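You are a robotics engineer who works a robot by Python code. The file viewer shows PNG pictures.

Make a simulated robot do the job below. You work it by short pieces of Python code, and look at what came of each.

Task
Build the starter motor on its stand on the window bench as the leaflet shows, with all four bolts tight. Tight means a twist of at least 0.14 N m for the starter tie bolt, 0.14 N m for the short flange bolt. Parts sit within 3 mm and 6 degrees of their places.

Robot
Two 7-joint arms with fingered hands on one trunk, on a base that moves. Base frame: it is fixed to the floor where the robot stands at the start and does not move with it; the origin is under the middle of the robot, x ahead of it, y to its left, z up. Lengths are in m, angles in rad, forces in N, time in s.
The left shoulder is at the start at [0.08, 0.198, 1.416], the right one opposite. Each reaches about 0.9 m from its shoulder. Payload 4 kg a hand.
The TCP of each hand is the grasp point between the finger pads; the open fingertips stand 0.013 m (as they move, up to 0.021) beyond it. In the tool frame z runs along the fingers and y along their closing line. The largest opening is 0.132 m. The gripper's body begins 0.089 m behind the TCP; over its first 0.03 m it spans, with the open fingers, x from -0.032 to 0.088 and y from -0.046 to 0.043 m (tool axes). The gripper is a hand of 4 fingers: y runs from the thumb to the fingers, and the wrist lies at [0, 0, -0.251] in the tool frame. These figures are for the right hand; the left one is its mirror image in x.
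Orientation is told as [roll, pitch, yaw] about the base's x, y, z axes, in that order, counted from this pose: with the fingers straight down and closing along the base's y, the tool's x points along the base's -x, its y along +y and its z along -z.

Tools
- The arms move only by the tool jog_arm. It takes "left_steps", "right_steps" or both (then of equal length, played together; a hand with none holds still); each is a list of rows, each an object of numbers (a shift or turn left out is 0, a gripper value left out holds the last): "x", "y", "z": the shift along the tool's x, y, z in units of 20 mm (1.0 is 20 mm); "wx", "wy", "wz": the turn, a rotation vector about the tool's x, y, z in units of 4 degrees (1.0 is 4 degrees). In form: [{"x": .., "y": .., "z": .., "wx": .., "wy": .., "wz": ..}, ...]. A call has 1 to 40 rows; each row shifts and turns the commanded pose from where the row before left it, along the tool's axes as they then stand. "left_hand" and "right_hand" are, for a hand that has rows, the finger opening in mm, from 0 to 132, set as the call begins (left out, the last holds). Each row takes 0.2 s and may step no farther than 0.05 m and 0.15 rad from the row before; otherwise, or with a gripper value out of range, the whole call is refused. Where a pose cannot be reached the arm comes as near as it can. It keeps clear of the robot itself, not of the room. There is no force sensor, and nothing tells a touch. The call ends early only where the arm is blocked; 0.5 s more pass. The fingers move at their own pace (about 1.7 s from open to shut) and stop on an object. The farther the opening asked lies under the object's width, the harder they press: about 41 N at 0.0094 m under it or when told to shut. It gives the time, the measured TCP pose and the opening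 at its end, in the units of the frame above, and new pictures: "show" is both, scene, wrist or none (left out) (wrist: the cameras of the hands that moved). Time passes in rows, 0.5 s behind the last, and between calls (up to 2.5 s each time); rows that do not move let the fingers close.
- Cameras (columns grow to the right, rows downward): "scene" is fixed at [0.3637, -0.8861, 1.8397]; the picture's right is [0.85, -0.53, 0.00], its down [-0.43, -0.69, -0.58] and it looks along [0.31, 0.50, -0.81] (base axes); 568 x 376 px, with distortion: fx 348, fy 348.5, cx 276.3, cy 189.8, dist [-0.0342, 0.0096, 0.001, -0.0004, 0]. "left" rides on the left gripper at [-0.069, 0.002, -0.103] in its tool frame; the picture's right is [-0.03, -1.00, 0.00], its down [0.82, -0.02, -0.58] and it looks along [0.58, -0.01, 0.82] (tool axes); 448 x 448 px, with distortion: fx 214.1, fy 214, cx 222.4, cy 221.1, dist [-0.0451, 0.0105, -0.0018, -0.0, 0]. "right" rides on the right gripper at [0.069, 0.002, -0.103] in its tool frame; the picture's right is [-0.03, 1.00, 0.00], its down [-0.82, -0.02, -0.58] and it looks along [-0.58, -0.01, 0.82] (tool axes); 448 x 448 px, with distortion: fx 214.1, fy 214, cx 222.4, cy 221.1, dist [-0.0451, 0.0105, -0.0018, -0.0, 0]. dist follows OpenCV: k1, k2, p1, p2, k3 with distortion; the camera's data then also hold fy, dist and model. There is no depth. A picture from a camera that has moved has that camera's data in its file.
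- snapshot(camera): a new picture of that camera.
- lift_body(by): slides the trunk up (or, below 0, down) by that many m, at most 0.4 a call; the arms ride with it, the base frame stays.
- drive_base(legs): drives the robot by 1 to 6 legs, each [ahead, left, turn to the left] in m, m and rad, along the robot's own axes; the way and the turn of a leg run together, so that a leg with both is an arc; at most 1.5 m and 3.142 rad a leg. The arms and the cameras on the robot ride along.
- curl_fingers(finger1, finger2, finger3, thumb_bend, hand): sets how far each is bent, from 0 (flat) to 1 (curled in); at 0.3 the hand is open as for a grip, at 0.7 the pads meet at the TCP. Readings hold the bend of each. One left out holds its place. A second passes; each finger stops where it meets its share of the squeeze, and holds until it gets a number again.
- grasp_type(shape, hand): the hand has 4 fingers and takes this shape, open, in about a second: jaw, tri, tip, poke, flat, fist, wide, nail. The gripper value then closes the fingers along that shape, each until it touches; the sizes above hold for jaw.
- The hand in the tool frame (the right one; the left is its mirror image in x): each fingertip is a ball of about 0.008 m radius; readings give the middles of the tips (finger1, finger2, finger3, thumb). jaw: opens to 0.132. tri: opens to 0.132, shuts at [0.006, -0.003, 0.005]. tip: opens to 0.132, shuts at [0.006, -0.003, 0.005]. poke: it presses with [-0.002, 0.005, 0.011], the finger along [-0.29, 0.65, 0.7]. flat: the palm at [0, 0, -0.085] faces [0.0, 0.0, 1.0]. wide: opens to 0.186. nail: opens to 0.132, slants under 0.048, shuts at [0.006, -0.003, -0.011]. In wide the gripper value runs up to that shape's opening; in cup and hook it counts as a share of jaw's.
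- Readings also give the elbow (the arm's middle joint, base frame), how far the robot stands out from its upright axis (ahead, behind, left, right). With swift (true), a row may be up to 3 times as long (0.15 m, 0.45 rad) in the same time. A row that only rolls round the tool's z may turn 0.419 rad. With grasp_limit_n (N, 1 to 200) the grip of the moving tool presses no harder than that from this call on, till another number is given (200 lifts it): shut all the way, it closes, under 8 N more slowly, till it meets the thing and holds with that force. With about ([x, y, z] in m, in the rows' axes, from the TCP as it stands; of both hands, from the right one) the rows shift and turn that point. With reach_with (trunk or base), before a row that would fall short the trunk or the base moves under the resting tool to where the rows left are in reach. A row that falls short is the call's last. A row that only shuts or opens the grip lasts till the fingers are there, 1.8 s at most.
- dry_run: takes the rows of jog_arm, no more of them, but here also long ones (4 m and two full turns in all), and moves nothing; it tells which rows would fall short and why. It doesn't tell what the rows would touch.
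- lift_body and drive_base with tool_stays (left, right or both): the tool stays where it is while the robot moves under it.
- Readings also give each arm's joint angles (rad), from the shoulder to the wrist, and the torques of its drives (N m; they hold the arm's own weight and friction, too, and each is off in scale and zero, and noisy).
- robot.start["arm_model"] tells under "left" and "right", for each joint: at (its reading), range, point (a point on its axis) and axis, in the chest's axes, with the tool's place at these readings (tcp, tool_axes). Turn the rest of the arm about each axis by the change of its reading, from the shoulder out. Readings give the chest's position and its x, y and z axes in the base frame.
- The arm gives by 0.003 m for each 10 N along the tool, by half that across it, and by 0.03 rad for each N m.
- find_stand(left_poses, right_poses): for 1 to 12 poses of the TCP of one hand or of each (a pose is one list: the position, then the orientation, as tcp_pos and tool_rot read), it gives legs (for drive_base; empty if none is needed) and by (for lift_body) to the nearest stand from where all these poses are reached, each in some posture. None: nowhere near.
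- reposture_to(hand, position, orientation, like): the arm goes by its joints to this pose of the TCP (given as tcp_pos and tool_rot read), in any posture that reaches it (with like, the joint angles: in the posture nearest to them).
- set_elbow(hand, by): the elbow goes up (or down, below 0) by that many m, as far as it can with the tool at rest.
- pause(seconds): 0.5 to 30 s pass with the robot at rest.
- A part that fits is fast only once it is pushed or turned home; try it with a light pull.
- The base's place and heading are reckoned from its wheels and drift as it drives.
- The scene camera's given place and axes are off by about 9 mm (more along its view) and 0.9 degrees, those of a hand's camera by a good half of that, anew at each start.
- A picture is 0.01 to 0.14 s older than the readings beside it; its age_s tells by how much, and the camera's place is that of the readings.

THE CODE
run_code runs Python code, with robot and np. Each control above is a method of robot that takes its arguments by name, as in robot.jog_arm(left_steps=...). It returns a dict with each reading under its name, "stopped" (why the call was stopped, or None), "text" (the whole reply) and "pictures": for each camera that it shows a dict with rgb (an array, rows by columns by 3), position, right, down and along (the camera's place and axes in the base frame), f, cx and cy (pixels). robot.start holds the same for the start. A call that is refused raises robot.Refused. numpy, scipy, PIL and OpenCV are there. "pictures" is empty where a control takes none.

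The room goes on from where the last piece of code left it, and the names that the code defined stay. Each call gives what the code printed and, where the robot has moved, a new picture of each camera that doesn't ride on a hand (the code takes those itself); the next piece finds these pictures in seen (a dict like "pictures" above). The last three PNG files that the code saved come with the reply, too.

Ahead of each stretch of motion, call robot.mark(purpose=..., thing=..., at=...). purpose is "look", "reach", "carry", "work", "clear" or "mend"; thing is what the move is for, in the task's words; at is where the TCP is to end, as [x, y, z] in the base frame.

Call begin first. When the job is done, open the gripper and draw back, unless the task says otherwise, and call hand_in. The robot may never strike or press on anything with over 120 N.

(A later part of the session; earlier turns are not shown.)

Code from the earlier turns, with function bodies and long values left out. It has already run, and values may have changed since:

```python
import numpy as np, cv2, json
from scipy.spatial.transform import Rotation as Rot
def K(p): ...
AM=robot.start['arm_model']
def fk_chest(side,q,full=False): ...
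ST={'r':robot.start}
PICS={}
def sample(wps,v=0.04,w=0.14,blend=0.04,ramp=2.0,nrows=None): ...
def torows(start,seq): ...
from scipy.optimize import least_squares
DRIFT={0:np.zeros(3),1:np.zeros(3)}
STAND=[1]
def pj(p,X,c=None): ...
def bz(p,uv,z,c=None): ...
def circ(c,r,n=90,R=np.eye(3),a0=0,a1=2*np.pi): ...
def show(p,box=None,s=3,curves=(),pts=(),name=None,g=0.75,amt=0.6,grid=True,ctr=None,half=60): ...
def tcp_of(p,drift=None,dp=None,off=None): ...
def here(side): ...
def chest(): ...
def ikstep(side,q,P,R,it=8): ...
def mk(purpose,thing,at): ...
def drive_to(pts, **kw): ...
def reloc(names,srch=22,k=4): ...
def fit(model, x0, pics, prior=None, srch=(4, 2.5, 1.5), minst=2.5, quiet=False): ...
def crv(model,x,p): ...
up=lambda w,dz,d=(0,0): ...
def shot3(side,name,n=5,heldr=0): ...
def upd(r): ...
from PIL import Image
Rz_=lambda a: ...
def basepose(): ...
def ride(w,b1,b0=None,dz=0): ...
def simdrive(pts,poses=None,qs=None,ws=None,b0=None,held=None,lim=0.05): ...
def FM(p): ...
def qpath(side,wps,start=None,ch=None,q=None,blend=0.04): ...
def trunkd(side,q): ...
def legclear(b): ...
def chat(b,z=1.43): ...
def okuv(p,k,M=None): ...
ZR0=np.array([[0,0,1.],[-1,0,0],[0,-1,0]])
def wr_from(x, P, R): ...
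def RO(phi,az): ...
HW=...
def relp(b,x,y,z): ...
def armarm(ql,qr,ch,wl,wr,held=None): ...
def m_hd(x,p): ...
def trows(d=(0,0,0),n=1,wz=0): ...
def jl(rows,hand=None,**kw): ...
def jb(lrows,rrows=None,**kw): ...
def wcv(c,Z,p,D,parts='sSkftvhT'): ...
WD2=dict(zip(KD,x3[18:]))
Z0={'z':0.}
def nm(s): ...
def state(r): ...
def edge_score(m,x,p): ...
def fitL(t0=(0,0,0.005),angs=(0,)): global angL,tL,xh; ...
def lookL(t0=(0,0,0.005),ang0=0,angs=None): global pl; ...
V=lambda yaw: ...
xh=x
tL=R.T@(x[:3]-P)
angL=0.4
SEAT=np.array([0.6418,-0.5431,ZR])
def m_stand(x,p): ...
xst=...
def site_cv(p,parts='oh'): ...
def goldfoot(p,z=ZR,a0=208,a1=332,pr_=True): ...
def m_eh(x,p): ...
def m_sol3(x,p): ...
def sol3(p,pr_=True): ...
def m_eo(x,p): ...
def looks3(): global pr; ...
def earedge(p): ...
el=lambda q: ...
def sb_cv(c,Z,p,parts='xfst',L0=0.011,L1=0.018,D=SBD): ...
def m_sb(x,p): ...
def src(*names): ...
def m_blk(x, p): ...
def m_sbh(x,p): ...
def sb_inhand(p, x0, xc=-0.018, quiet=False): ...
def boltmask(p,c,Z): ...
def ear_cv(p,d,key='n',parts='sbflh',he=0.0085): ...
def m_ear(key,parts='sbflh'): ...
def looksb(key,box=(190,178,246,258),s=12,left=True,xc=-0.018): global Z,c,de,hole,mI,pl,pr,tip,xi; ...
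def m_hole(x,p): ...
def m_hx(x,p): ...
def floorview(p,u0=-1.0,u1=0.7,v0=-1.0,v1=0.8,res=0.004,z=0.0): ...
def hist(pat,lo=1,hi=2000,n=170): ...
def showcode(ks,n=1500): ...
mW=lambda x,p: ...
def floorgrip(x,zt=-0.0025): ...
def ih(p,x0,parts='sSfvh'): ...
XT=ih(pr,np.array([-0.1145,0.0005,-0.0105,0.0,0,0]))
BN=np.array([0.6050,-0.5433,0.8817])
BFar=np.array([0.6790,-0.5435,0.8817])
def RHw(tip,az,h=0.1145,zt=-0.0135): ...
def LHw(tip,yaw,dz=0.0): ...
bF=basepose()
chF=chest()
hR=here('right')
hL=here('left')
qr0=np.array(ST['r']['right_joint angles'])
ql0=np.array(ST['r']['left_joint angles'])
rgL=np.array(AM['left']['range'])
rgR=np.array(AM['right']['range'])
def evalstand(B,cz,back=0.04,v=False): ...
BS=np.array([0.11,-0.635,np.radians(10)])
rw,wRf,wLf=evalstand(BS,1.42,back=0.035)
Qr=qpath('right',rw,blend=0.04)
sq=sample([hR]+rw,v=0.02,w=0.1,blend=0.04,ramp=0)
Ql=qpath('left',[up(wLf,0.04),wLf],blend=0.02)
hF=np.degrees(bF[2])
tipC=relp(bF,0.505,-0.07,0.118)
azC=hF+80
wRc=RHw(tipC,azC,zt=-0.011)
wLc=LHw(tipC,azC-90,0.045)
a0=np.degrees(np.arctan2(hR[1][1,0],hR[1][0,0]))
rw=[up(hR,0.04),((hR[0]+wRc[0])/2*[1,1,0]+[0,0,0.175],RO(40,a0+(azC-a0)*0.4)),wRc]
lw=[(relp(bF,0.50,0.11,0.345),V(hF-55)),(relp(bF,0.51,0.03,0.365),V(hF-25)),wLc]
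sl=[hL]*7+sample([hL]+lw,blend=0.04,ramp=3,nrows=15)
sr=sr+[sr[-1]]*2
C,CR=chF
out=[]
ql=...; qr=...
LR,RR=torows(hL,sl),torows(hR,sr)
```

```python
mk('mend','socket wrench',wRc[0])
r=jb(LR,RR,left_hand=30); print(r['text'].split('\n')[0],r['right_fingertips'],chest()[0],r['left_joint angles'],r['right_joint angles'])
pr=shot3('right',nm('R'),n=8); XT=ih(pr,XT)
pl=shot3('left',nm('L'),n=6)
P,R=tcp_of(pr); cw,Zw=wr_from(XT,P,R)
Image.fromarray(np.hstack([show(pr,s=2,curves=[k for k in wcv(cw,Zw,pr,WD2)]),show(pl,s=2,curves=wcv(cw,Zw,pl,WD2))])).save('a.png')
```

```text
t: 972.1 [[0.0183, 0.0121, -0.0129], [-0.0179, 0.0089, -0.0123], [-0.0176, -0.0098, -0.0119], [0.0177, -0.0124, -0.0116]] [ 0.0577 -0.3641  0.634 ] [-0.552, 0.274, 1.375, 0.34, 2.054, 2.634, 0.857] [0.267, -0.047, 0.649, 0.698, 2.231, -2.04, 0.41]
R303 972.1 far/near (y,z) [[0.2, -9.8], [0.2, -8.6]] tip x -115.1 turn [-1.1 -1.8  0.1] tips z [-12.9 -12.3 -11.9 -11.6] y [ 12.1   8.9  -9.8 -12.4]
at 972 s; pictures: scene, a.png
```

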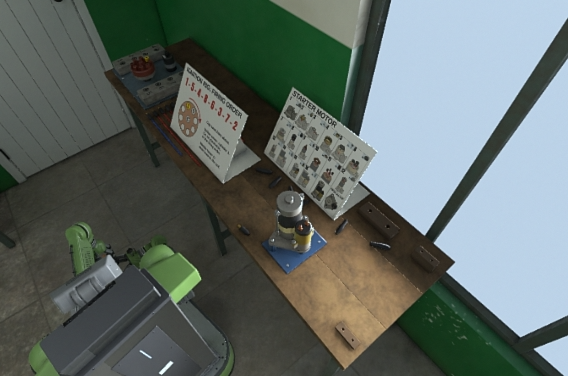

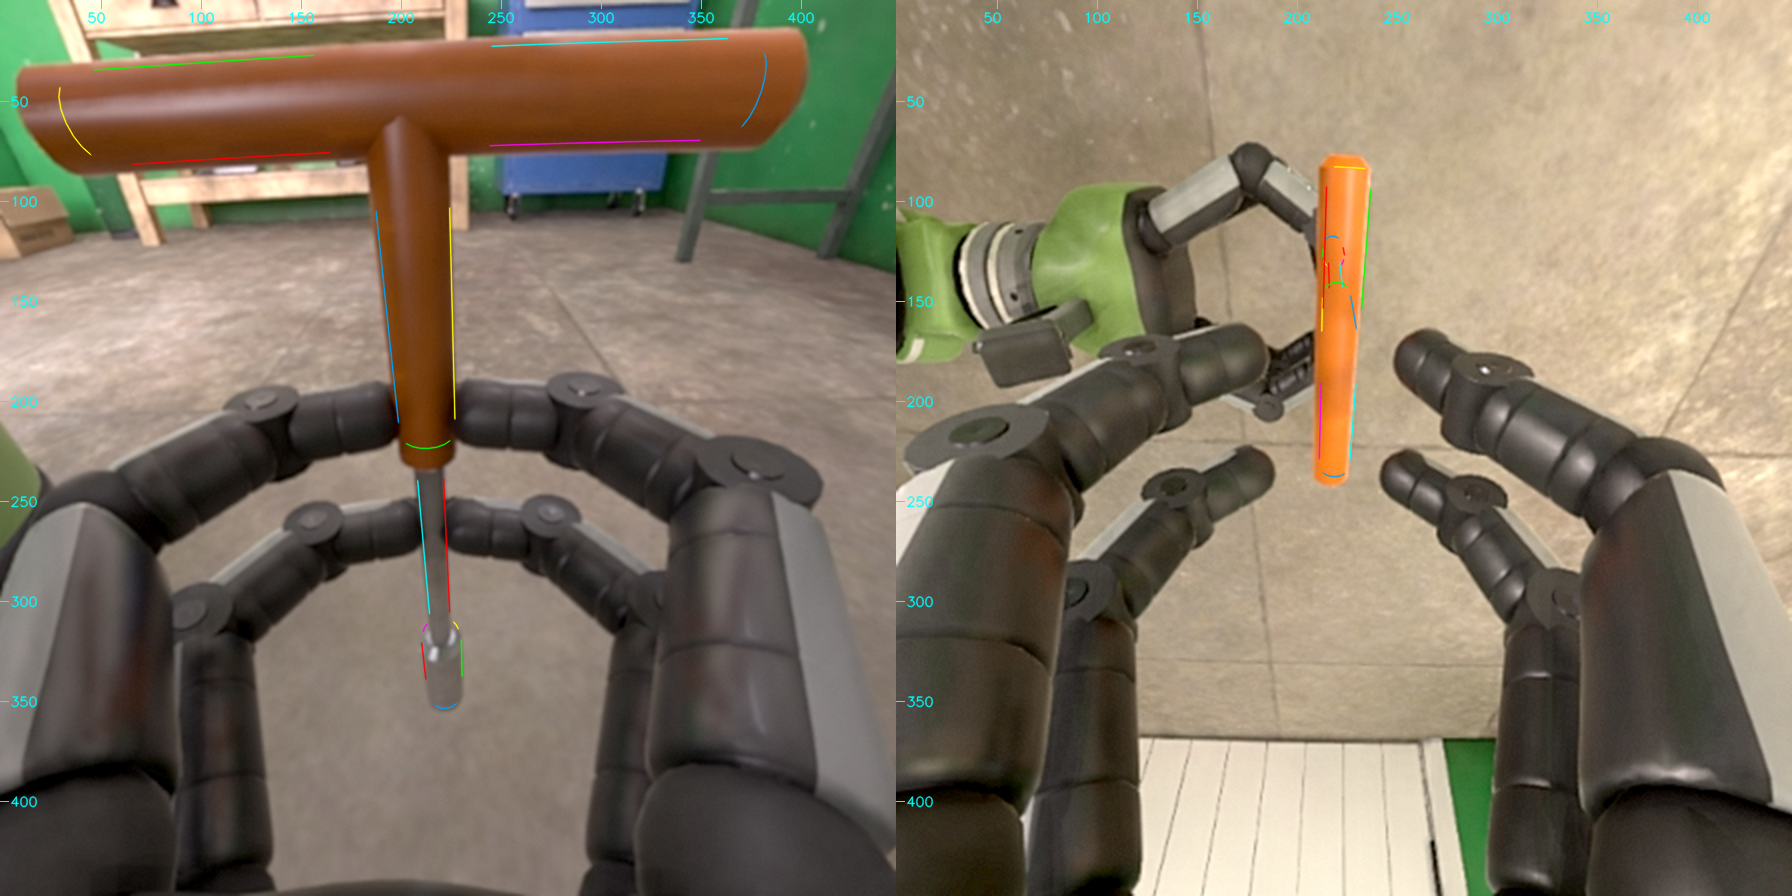

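```python
print({k:round(float(v),4) for k,v in WD2.items()})
def ih2(p,x0,parts='sSkftvhT',srch=(12,8,5,3,2,1.5,1.2),sv=None,q=False):
    P,R=tcp_of(p); M=FM(p); m=lambda x,p:[okuv(p,k,M) for k in wcv(*wr_from(x,P,R),p,WD2,parts)]
    x=fit(m,x0,[p],prior=[0.003,0.003,0.004,0.05,0.05,0.05],srch=srch,quiet=True)
    c=Rot.from_rotvec(x[3:]).as_matrix()@ZR0[:,2]; o=[((x[:3]+c*(k-x[0])/c[0])[1:]*1000).round(1).tolist() for k in (-0.018,0.018)]
    if not q: print(p['name'],p['t'],'far/near (y,z)',o,'tip x',round(x[0]*1000,1),'turn',np.degrees(x[3:]).round(1),'score',round(edge_score(m,x,p)))
    if sv: show(p,box=(0,0,448,380),s=3,curves=crv(m,x,p),name=sv)
    return x
x_=np.array([-0.1145,0.0,-0.014,0.0,0,0])
for n in ('R151','R152','R153','R154','R155','R156','R159','R162','R163','R164','R194','R302'): ih2(PICS[n],x_)
XT=ih2(pr,x_,sv='a.png')
```

```text
{'rs': 0.0072, 'ls': 0.0418, 'rf': 0.0034, 'l1': 0.1257, 'rv': 0.0068, 'L': 0.1908, 'rh': 0.0066, 'hl': 0.0555}
R151 523.6 far/near (y,z) [[-0.6, -16.6], [-0.4, -17.9]] tip x -115.0 turn [5.3 2.1 0.1] score 2057
R152 524.8 far/near (y,z) [[-0.3, -16.2], [-0.6, -15.8]] tip x -114.3 turn [ 2.  -0.6 -0.4] score 1863
R153 528.9 far/near (y,z) [[0.4, -14.3], [-0.2, -15.7]] tip x -114.5 turn [ 3.3  2.3 -1. ] score 2053
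R154 535.8 far/near (y,z) [[-0.3, -13.5], [-0.9, -14.7]] tip x -114.6 turn [ 0.5  1.9 -1. ] score 2402
R155 540.6 far/near (y,z) [[0.5, -12.3], [-0.4, -14.7]] tip x -113.9 turn [ 1.   3.7 -1.3] score 1940
R156 543.2 far/near (y,z) [[0.0, -10.7], [-0.8, -13.9]] tip x -114.6 turn [-1.   5.  -1.2] score 2329
R159 549.9 far/near (y,z) [[0.2, -10.6], [-0.8, -13.7]] tip x -114.6 turn [-0.6  4.8 -1.5] score 2285
R162 557.2 far/near (y,z) [[0.2, -11.3], [-1.0, -13.1]] tip x -114.7 turn [-1.9  2.9 -1.8] score 1893
R163 559.0 far/near (y,z) [[0.1, -10.5], [-1.0, -13.4]] tip x -114.5 turn [-0.4  4.5 -1.7] score 2314
R164 562.2 far/near (y,z) [[0.0, -9.5], [-1.2, -11.8]] tip x -114.3 turn [-8.1  3.9 -1.7] score 1712
R194 693.5 far/near (y,z) [[0.5, -12.6], [0.5, -13.2]] tip x -115.0 turn [-2.5  1.   0.1] score 1865
R302 966.6 far/near (y,z) [[0.4, -17.4], [0.6, -17.6]] tip x -115.3 turn [0.3 0.3 0.3] score 1494
R303 972.1 far/near (y,z) [[0.3, -15.0], [0.4, -15.4]] tip x -116.2 turn [-1.4  0.7  0.1] score 2267
a.png R303 box (0, 0, 448, 380) s 3
at 972 s; pictures: a.png
```

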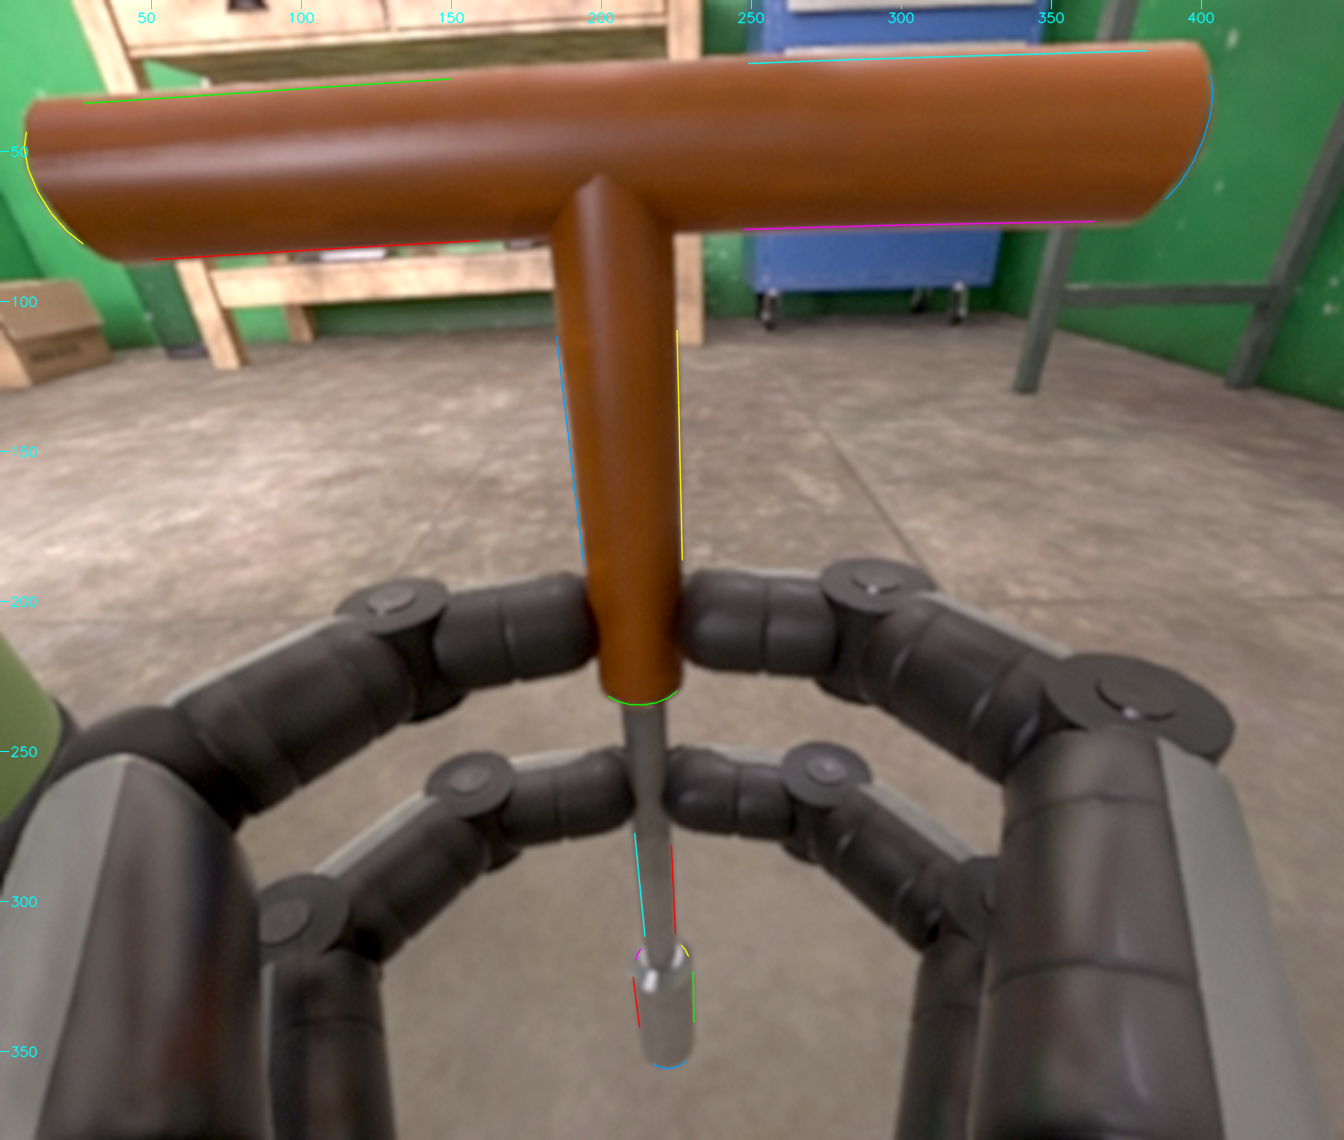

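```python
P,R=tcp_of(pr); cw,Zw=wr_from(XT,P,R); hc=cw+Zw[:,2]*0.1908; PL,RL=tcp_of(pl); t0=RL.T@(hc-PL); print(t0)
fitL(t0,(0,)); 
ims=[show(pl,box=(160,60,290,260),s=5,curves=crv(m_hd,xh,pl))]
d=np.array([tL[0]*1000,tL[1]*1000,tL[2]*1000-2]); print(d,angL)
mk('mend','wrench handle',PL+RL@d/1000)
r=jb(trows(d*[.6,.6,.25],1,wz=angL)+trows(d*[.4,.4,.6],2)+trows(d*[0,0,.15],1),[Z0],grasp_limit_n=10); print(r['text'].split('\n')[0],chest()[0])
lookL((0,0,0.002)); ims.append(show(pl,box=(160,60,290,260),s=5,curves=crv(m_hd,xh,pl)))
pr=shot3('right',nm('R'),n=8); XT=ih2(pr,XT,srch=(5,3,2,1.5,1.2))
Image.fromarray(np.hstack(ims)).save('a.png'); show(pr,s=2,name='b.png');
```

```text
[-0.0007  0.0061  0.0542]
L338 handle [ 1.6  5.7 55.7] turn 1.8 world [0.0269 0.1484 0.3039] 89.8 score 321
[ 1.5505  5.7049 53.7017] 1.7903391811331457
t: 973.3 [ 0.0582 -0.3617  0.6347]
L339 handle [-4.6 -1.9 -1.3] turn -3.9 world [0.0242 0.143  0.3067] 94.0 score 427
R304 973.3 far/near (y,z) [[0.5, -14.3], [0.5, -15.2]] tip x -116.1 turn [-0.6  1.5 -0.1] score 1803
b.png R304 box (0, 0, 448, 448) s 2
at 973 s; pictures: scene, a.png, b.png
```

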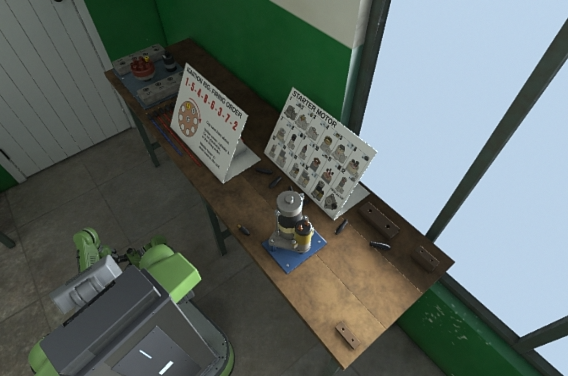

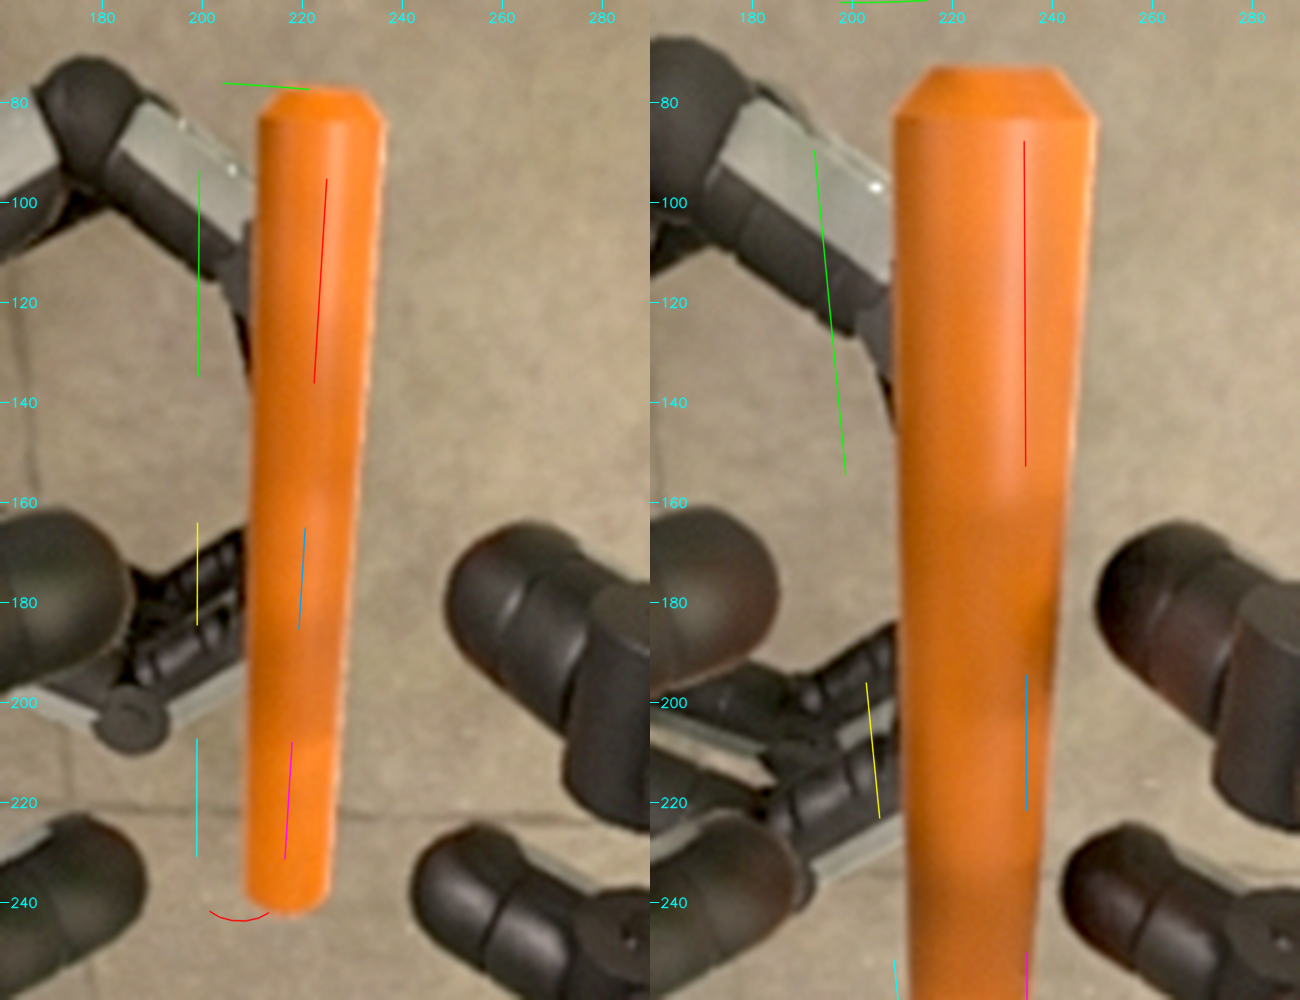

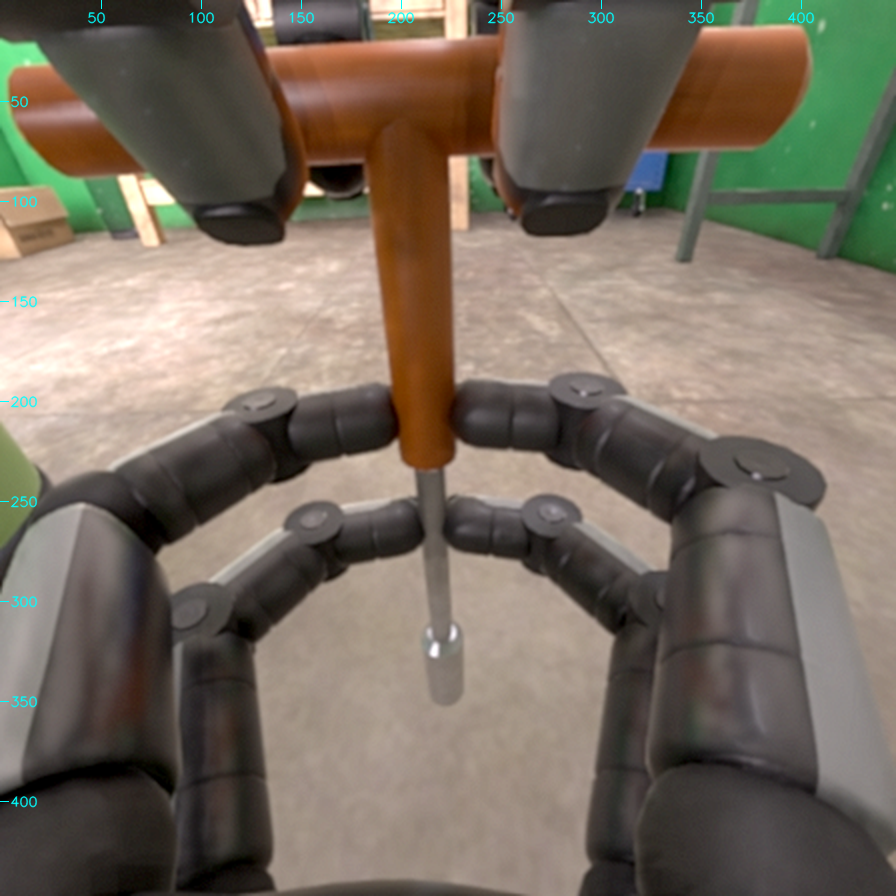

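```python
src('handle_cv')
def fitH(t0s=None,angs=(0,),sv='a.png'):
    global xh,tL,angL
    P,R=tcp_of(pl); res_=[]
    for t0 in t0s:
        for a0 in angs:
            x=fit(m_hd,np.r_[P+R@np.array(t0),np.arctan2(R[1,0],R[0,0])-np.radians(a0)],[pl],prior=(0.004,0.004,0.003,0.06),srch=(5,3,2,1.5),quiet=True); res_.append((edge_score(m_hd,x,pl),x))
    s,xh=max(res_,key=lambda k:k[0]); tL=R.T@(xh[:3]-P); a=R.T@Rz_(xh[3])[:,0]; angL=np.degrees(np.arctan(a[1]/a[0]))
    print(pl['name'],'handle',(tL*1000).round(1),'turn',angL.round(1),'world',xh[:3].round(4),np.degrees(xh[3]).round(1),'score',round(s))
    if sv: show(pl,box=(150,50,300,330),s=3,curves=crv(m_hd,xh,pl),name=sv)
    return s
fitH([(x_,y_,z_) for x_ in (-0.003,0.001) for y_ in (-0.004,-0.007) for z_ in (0,0.004)],(0,-2))
P,R=tcp_of(pr); cw,Zw=wr_from(XT,P,R); print('by right',(cw+Zw[:,2]*0.1908).round(4),np.degrees(np.arctan2(Zw[1,0],Zw[0,0])))
```

```text
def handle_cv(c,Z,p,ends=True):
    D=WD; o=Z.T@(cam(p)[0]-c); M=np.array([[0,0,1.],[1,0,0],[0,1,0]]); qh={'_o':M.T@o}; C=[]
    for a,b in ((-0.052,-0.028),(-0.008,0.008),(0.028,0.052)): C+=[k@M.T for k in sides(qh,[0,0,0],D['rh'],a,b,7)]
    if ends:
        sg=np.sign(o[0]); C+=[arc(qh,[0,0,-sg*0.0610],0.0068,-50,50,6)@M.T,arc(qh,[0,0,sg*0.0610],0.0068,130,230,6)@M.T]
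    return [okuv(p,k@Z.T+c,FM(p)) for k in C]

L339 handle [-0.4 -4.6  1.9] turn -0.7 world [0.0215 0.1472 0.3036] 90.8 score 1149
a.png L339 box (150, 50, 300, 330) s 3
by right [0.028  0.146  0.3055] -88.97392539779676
at 973 s; pictures: a.png
```

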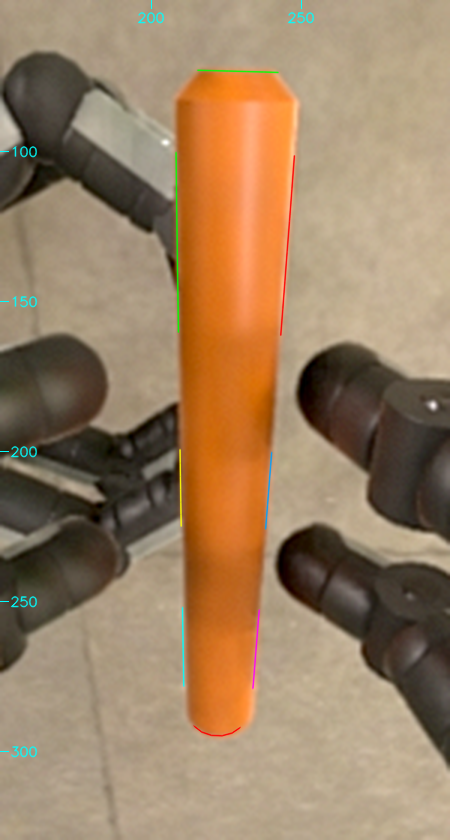

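```python
r=jl(trows((-0.4,-4.2,4),1,wz=-0.7)+trows((0,0,7.2),2))
pl=shot3('left',nm('L'),n=6); s=fitH([(0,y_,-0.009) for y_ in (-0.002,0,0.002)],(0,),sv=None)
assert s>800 and abs(tL[1])<0.002 and -0.0115<tL[2]<-0.0075
r=jl([Z0],hand=6,grasp_limit_n=6); state(r)
pl=shot3('left',nm('L'),n=6); s=fitH([tL],(0,),sv=None); pr=shot3('right',nm('R'),n=8); XT=ih2(pr,XT,'sSkftv',srch=(3,2,1.5,1.2))
Image.fromarray(np.hstack([show(pl,s=2,curves=crv(m_hd,xh,pl)),show(pr,s=2)])).save('a.png')
b_=basepose(); held={'right':np.array([np.r_[cw+Zw[:,2]*t,0.008] for t in np.linspace(0,0.19,14)])}
dzU=1.42-chest()[0][2]; Pr,Rr=here('right'); held={'right':np.c_[(held['right'][:,:3]-Pr)@Rr,held['right'][:,3]]}; print(dzU,b_)
```

```text
L340 handle [  0.5  -1.8 -10.9] turn -0.2 world [0.0209 0.1473 0.3048] 90.8 score 1159
   tau7 0.07 j7 0.988 finger twist -0.3 tips y [ 11.6   9.2  -9.6 -11.6] z [6.3 5.4 4.  5.6]
L341 handle [  0.4  -3.  -10.9] turn -2.4 world [0.0197 0.1472 0.305 ] 93.0 score 833
R305 975.8 far/near (y,z) [[0.5, -13.1], [0.4, -13.5]] tip x -117.4 turn [-0.6  0.6 -0.1] score 1256
0.7852999999999999 [ 0.0552 -0.3635  1.777 ]
at 976 s; pictures: scene, a.png
```

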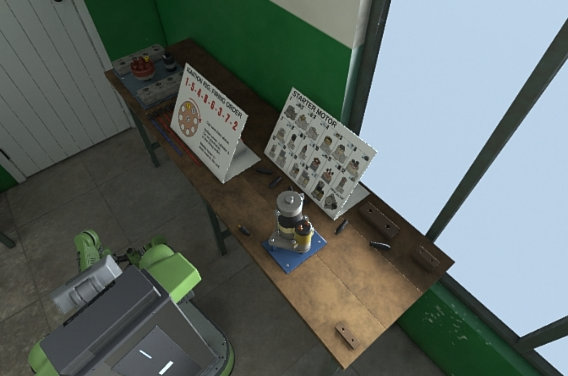

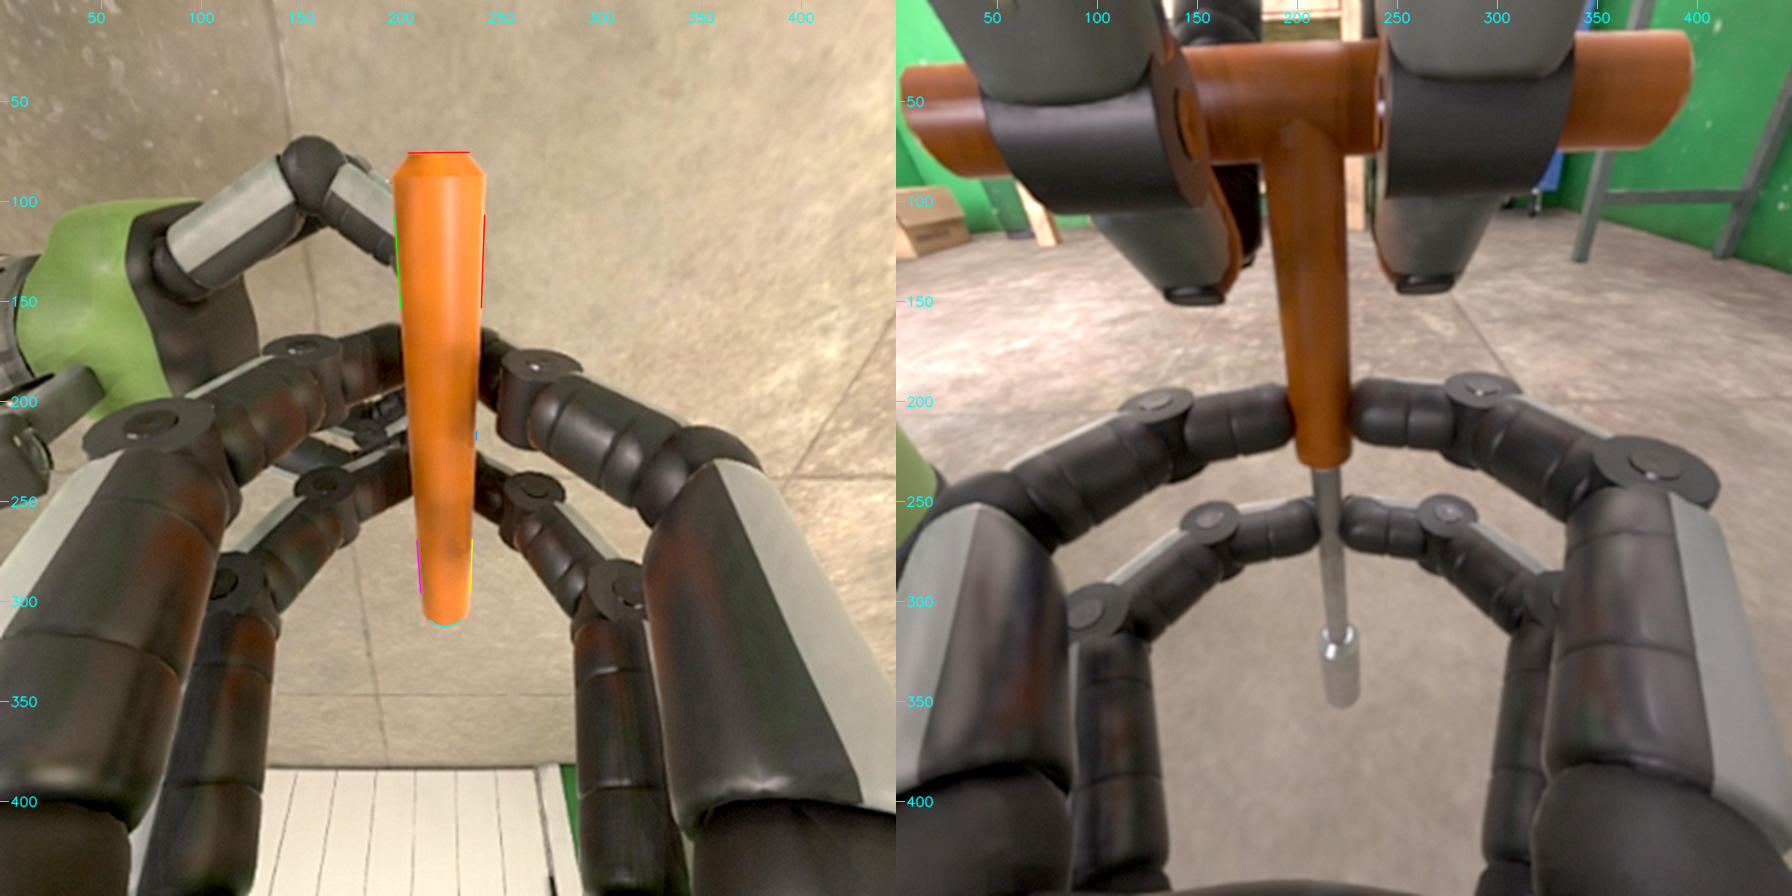

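```python
mk('carry','socket wrench',BN+[0,0,0.114])
r=upd(robot.lift_body(by=0.4)); print(r['text'].split('\n')[0],r['stopped'])
r=upd(robot.lift_body(by=0.385)); print(r['text'].split('\n')[0],r['stopped'],chest()[0],r['trunk travel left (down, up)'])
pl=shot3('left',nm('L'),n=6); s=fitH([tL],(0,-2),sv=None); pr=shot3('right',nm('R'),n=8); XT=ih2(pr,XT,'sSkftvhT',srch=(3,2,1.5,1.2)); print(r['right_fingertips'])
Image.fromarray(np.hstack([show(pl,s=2,curves=crv(m_hd,xh,pl)),show(pr,s=2)])).save('a.png')
BT=np.array([0.015,-0.652,np.radians(10)]); print(simdrive([BT,BS],held=held,lim=0.08))
```

```text
t: 981.8 None
t: 988.4 None [ 0.0579 -0.3615  1.4175] [-0.831, 0.009]
L342 handle [  0.2  -3.  -11. ] turn -0.7 world [0.0192 0.1488 1.0898] 91.3 score 951
R306 988.4 far/near (y,z) [[0.3, -14.4], [0.4, -14.8]] tip x -116.5 turn [-0.3  0.5  0.1] score 1890
[[0.0176, 0.0134, -0.0126], [-0.0185, 0.0081, -0.0101], [-0.0183, -0.0103, -0.0118], [0.0168, -0.0125, -0.0117]]
drive clear: {('right', 'motor'): (-0.035, 12), ('right', 'comm'): (-0.049, 12), ('right', 'ear2'): (-0.021, 12), ('right', 'ear1b'): (-0.028, 13), ('right', 'bolt1'): (-0.018, 12), ('right', 'bolt2'): (-0.012, 12), ('right', 'solenoid'): (0.006, 13), ('right', 'hear1'): (0.048, 16), ('left', 'ear1b'): (0.074, 16), ('left', 'bolt1'): (0.08, 16), ('right', 'boss'): (0.054, 39), ('right', 'se1'): (0.055, 17)} of 40
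{('right', 'motor'): (-0.035, 12), ('right', 'comm'): (-0.049, 12), ('right', 'ear2'): (-0.021, 12), ('right', 'ear1b'): (-0.028, 13), ('right', 'bolt1'): (-0.018, 12), ('right', 'bolt2'): (-0.012, 12), ('right', 'solenoid'): (0.006, 13), ('right', 'hear1'): (0.048, 16), ('left', 'ear1b'): (0.074, 16), ('left', 'bolt1'): (0.08, 16), ('right', 'boss'): (0.054, 39), ('right', 'se1'): (0.055, 17)}
at 988 s; pictures: scene, a.png
```

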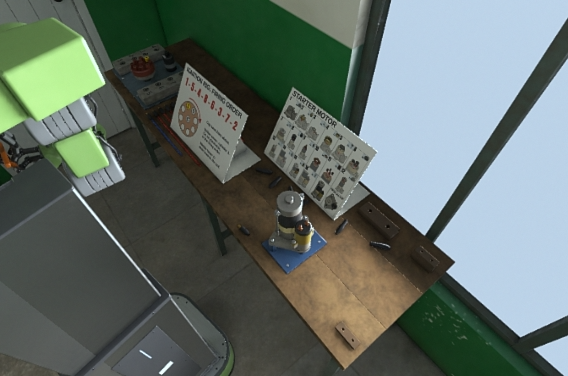

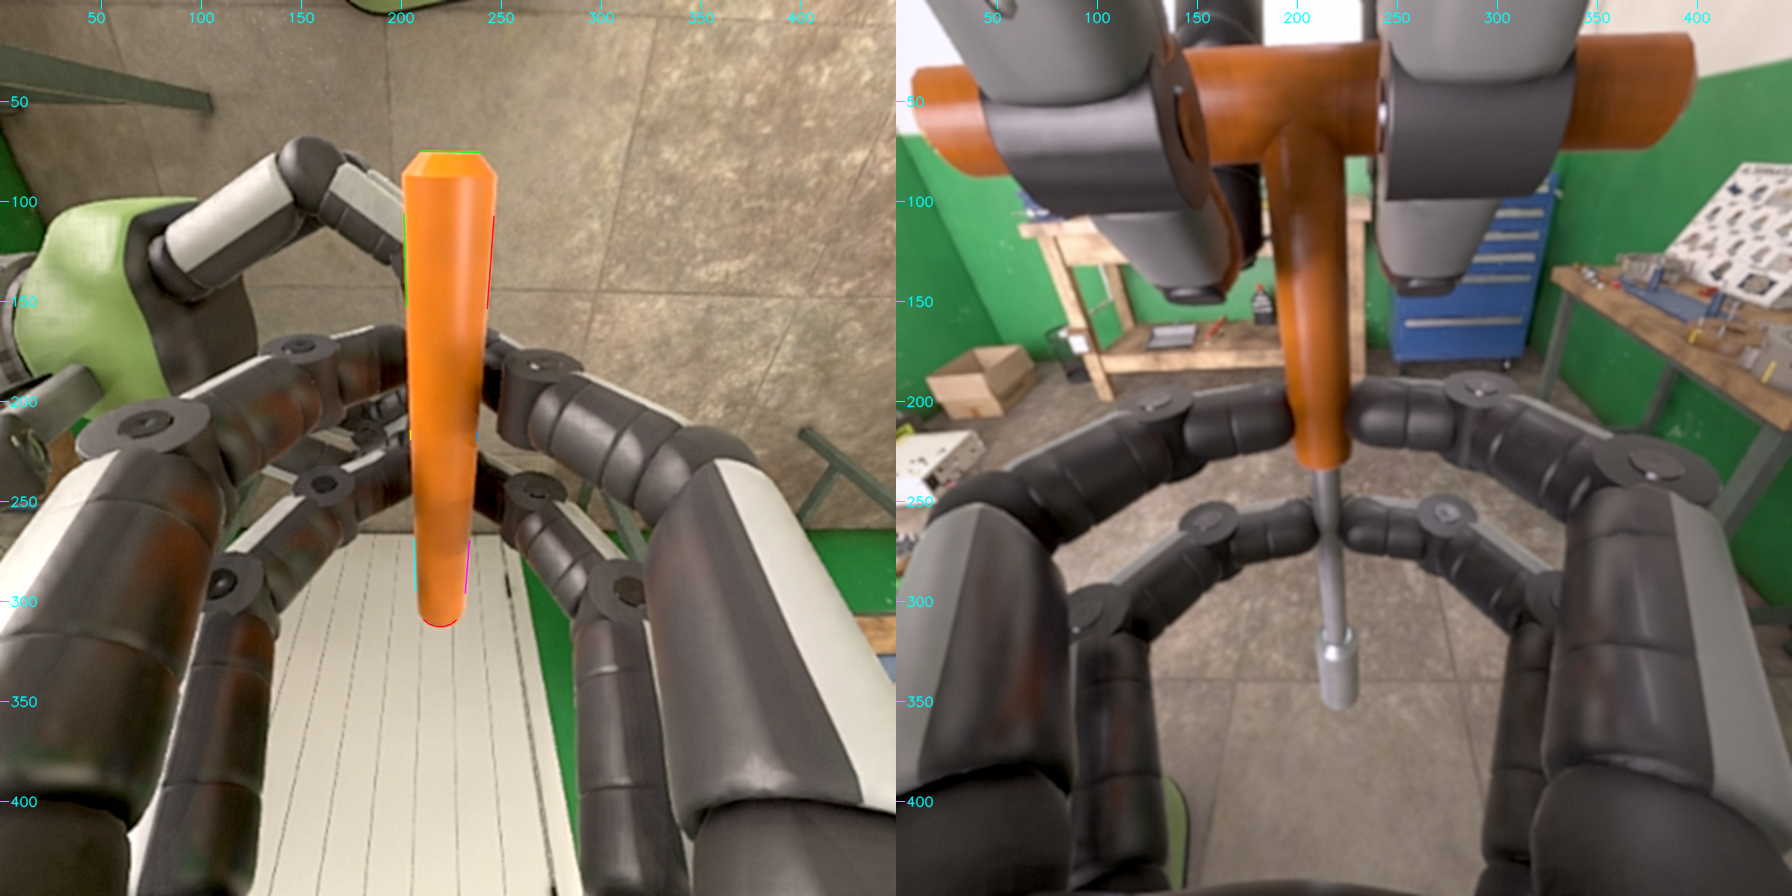

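```python
p=PICS['R298']; show(p,box=(0,170,130,270),s=10,g=0.7,name='a.png')
for uv in ((75,195),(100,190),(72,222),(32,218),(45,235),(55,232)): print(uv,bz(p,uv,0.0).round(2))
rad=np.radians
for pts in ([(-0.09,-0.50,rad(55)),(-0.02,-0.658,rad(10)),BS],[(-0.11,-0.50,rad(50)),(-0.03,-0.66,rad(10)),BS],[(-0.10,-0.62,rad(30)),(0.0,-0.655,rad(10)),BS],[(-0.12,-0.675,rad(10)),BS],[(-0.13,-0.45,rad(40)),(-0.05,-0.663,rad(10)),BS]):
    simdrive(pts,held=held,lim=0.075)
```

```text
a.png R298 box (0, 170, 130, 270) s 10
(75, 195) [-0.41 -0.76  0.  ]
(100, 190) [-0.28 -0.65  0.  ]
(72, 222) [-0.39 -0.99  0.  ]
(32, 218) [-0.64 -1.09  0.  ]
(45, 235) [-0.55 -1.2   0.  ]
(55, 232) [-0.49 -1.14  0.  ]
drive clear: {('right', 'ear1b'): (0.02, 26), ('right', 'motor'): (0.038, 26), ('right', 'bolt1'): (0.027, 26), ('right', 'comm'): (0.063, 26), ('right', 'solenoid'): (0.042, 59), ('right', 'boss'): (0.054, 59), ('right', 'se1'): (0.067, 58)} of 60
drive clear: {('right', 'ear1b'): (0.043, 25), ('right', 'bolt1'): (0.05, 25), ('right', 'motor'): (0.06, 25), ('right', 'solenoid'): (0.042, 59), ('right', 'boss'): (0.054, 59), ('right', 'se1'): (0.067, 58)} of 60
drive clear: {('right', 'motor'): (0.03, 14), ('right', 'comm'): (0.055, 14), ('right', 'ear1b'): (0.013, 14), ('right', 'bolt1'): (0.021, 15), ('right', 'solenoid'): (0.042, 59), ('right', 'boss'): (0.054, 59), ('right', 'se1'): (0.067, 58)} of 60
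drive clear: {('right', 'motor'): (-0.014, 11), ('right', 'comm'): (0.008, 11), ('right', 'ear1b'): (-0.027, 11), ('right', 'bolt1'): (-0.019, 11), ('right', 'ear2'): (0.054, 11), ('right', 'bolt2'): (0.064, 11), ('right', 'solenoid'): (0.027, 12), ('right', 'boss'): (0.054, 39), ('right', 'se1'): (0.067, 38)} of 40
drive clear: {('right', 'ear1b'): (0.068, 24), ('right', 'solenoid'): (0.042, 59), ('right', 'boss'): (0.054, 59), ('right', 'se1'): (0.067, 58)} of 60
at 988 s; pictures: a.png
```

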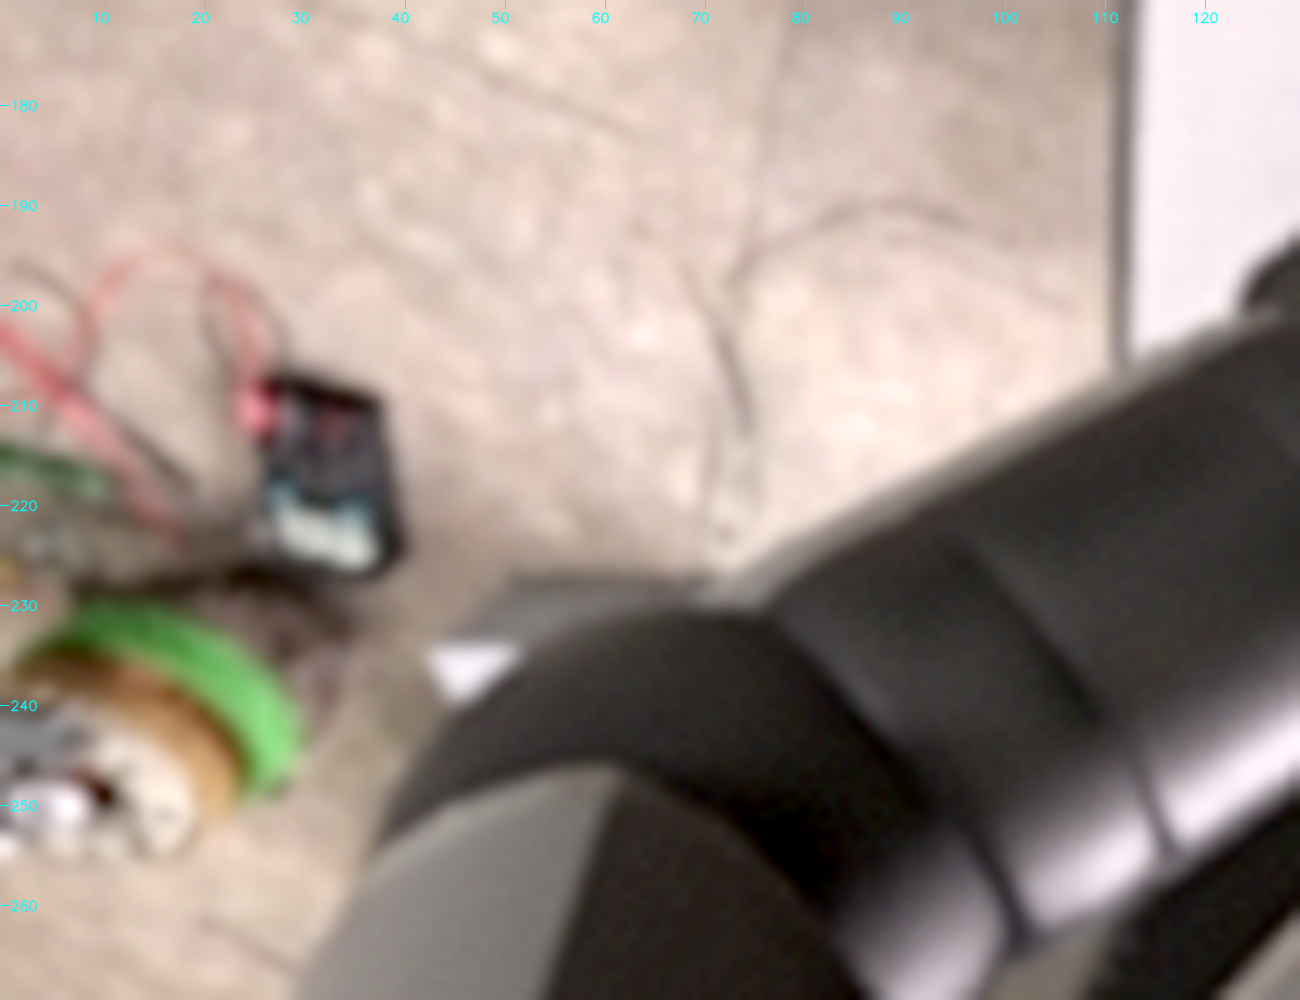

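```python
BS=np.array([0.108,-0.640,rad(10)]); pts=[(-0.125,-0.44,rad(42)),(-0.015,-0.655,rad(10)),BS]
best_=simdrive(pts,held=held,lim=0.075); assert min(v[0] for v in best_.values())>0.04
r=drive_to(pts); print(r['text'].split('\n')[0],r['stopped'],basepose())
nl,nr=nm('L'),nm('R'); pl=shot3('left',nl,n=6); pr=shot3('right',nr,n=8); XT=ih2(pr,XT,'sSkftvhT',srch=(3,2,1.5,1.2))
mot=lambda p:[circ([0.642,-0.4752,0.991],0.0393),circ(list(SEAT+[0,0,0.0573]),0.027),circ(list(BN),0.0058),circ(list(BFar),0.0058)]
Image.fromarray(np.hstack([show(pl,s=2,curves=mot(pl)),show(pr,s=2,curves=mot(pr))])).save('a.png')
```

```text
drive clear: {('right', 'ear1b'): (0.05, 25), ('right', 'bolt1'): (0.057, 25), ('right', 'motor'): (0.067, 25), ('right', 'solenoid'): (0.047, 59), ('right', 'boss'): (0.059, 59), ('right', 'se1'): (0.071, 57)} of 60
stand 19 chest [ 0.1095 -0.6515  1.4174] heading 0.229
t: 994.6 None [ 0.1022 -0.6488  0.125 ]
R307 994.6 far/near (y,z) [[0.9, -14.5], [0.9, -15.1]] tip x -116.8 turn [-0.2  0.9  0. ] score 1805
at 995 s; pictures: scene, a.png
```

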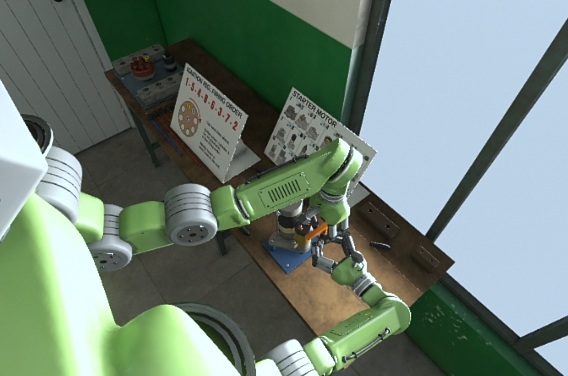

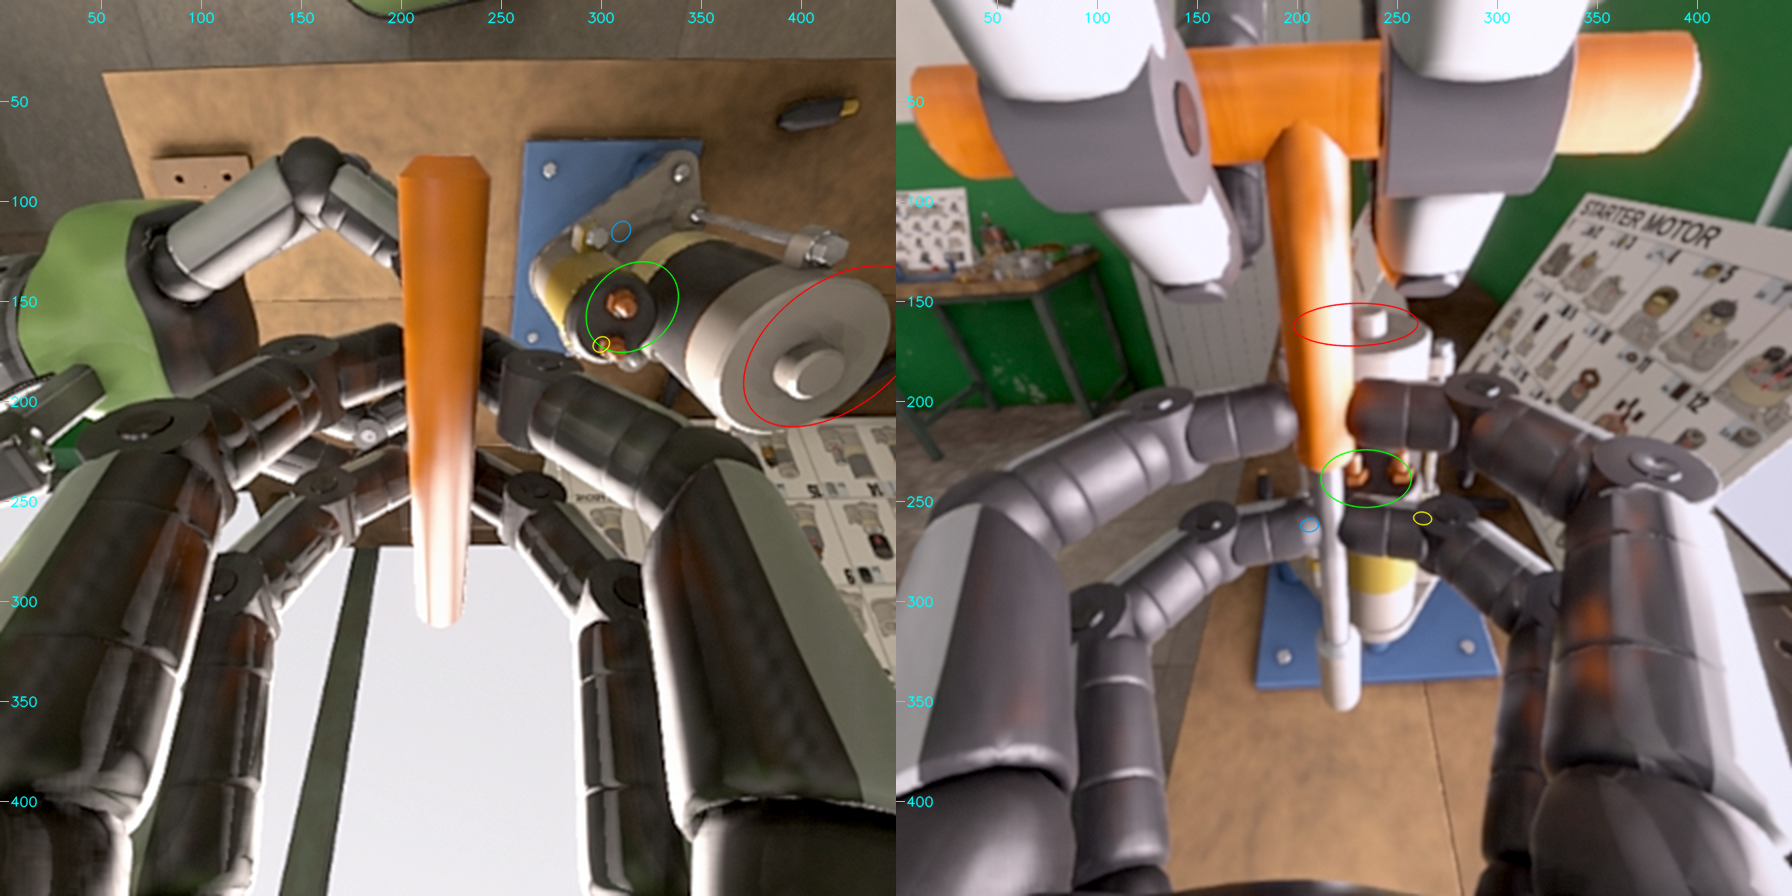

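```python
print(xst.round(4)); u0,u1,v0,zp=xst[:4]
cor=[(pl,(298,118.5),BN),(pl,(413.5,123),[0.5937,-0.475,0.986]),(pl,(404,189),[0.642,-0.4752,1.004]),(pl,(89.7,89),[0.5703,-0.855,0.768]),(pl,(113.5,88.5),[0.5703,-0.8147,0.768]),
     (pl,(274.5,85),[xst[5],xst[7],xst[8]]),(pr,(193.5,328),[xst[5],xst[7],xst[8]]),(pr,(285,322.5),[xst[6],xst[7],xst[8]])]
S_=STAND[0]; D0=DRIFT[S_].copy()
def res(d):
    DRIFT[S_]=D0+d; return np.concatenate([pj(p,np.array(X,float))[0]-uv for p,uv,X in cor])
so=least_squares(res,np.zeros(3),x_scale=0.01,loss='soft_l1'); print(so.x,res(so.x).round(1)); print(basepose())
for p in (pl,pr): p['mask']=np.where(cv2.dilate(((p['rgb'][...,0].astype(int)-p['rgb'][...,2])>110).astype(np.uint8),np.ones((9,9)))>0,0,p['mask']).astype(np.uint8)
reloc([nl,nr],srch=6); print(basepose(),pl['dp'],pr['dp'])
mot=lambda p:[circ([0.642,-0.4752,0.991],0.0393),circ(list(SEAT+[0,0,0.0573]),0.027),circ(list(BN),0.0058),circ(list(BFar),0.0058),circ([0.5937,-0.475,0.986],0.0058)]+[k[0] for k in m_stand(xst,p)]
Image.fromarray(np.hstack([show(pl,box=(240,50,448,230),s=4,curves=mot(pl))[:720],show(pr,box=(160,170,320,350),s=4,curves=mot(pr))[:720]])).save('a.png')
print(here('left')[0],here('right')[0])
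```

```text
[ 0.5542  0.7316 -0.576   0.7662 -0.001   0.5731  0.713  -0.5556  0.7709  0.0047]
[-0.0066  0.0153  0.0132] [-0.7  0.3  4.2  2.8  2.3 -0.7 -1.4  0.3 -1.1 -0.3 -2.   0.4 -0.3  0.   0.5  0.1]
[ 0.0997 -0.6401  0.1382]
L343 [('R1', 47, [0.1, -2.7]), ('L28', 34, [-0.5, -2.9]), ('L24', 34, [-0.6, -3.0]), ('L94', 27, [-0.4, -2.9])]
R307 [('R79', 30, [-0.9, -0.5]), ('R55', 29, [-0.9, -0.5]), ('R56', 29, [-1.0, -0.4]), ('R3', 32, [-1.0, -0.6])]
L343 [('R1', 44, [0.2, 0.2]), ('L28', 34, [-0.0, 0.0]), ('L24', 32, [-0.0, -0.1]), ('L94', 25, [0.0, -0.0])]
R307 [('R79', 33, [0.1, -0.1]), ('R55', 27, [0.0, 0.0]), ('R56', 26, [-0.1, 0.2]), ('R40', 30, [0.0, 0.1])]
drift 19 [-2.5 15.9 25.7]
L343 [ 0.3 -0.3  0.  -2.8 -1.2  1. ]
R307 [-0.3  0.3  0.3  0.4  1.1 -1. ]
[ 0.0993 -0.6419  0.1397] [ 0.0003 -0.0003  0.     -0.0028 -0.0012  0.001 ] [-0.0003  0.0003  0.0003  0.0004  0.0011 -0.001 ]
[ 0.6178 -0.6428  1.0778] [ 0.6176 -0.63    1.0154]
at 995 s; pictures: a.png
```

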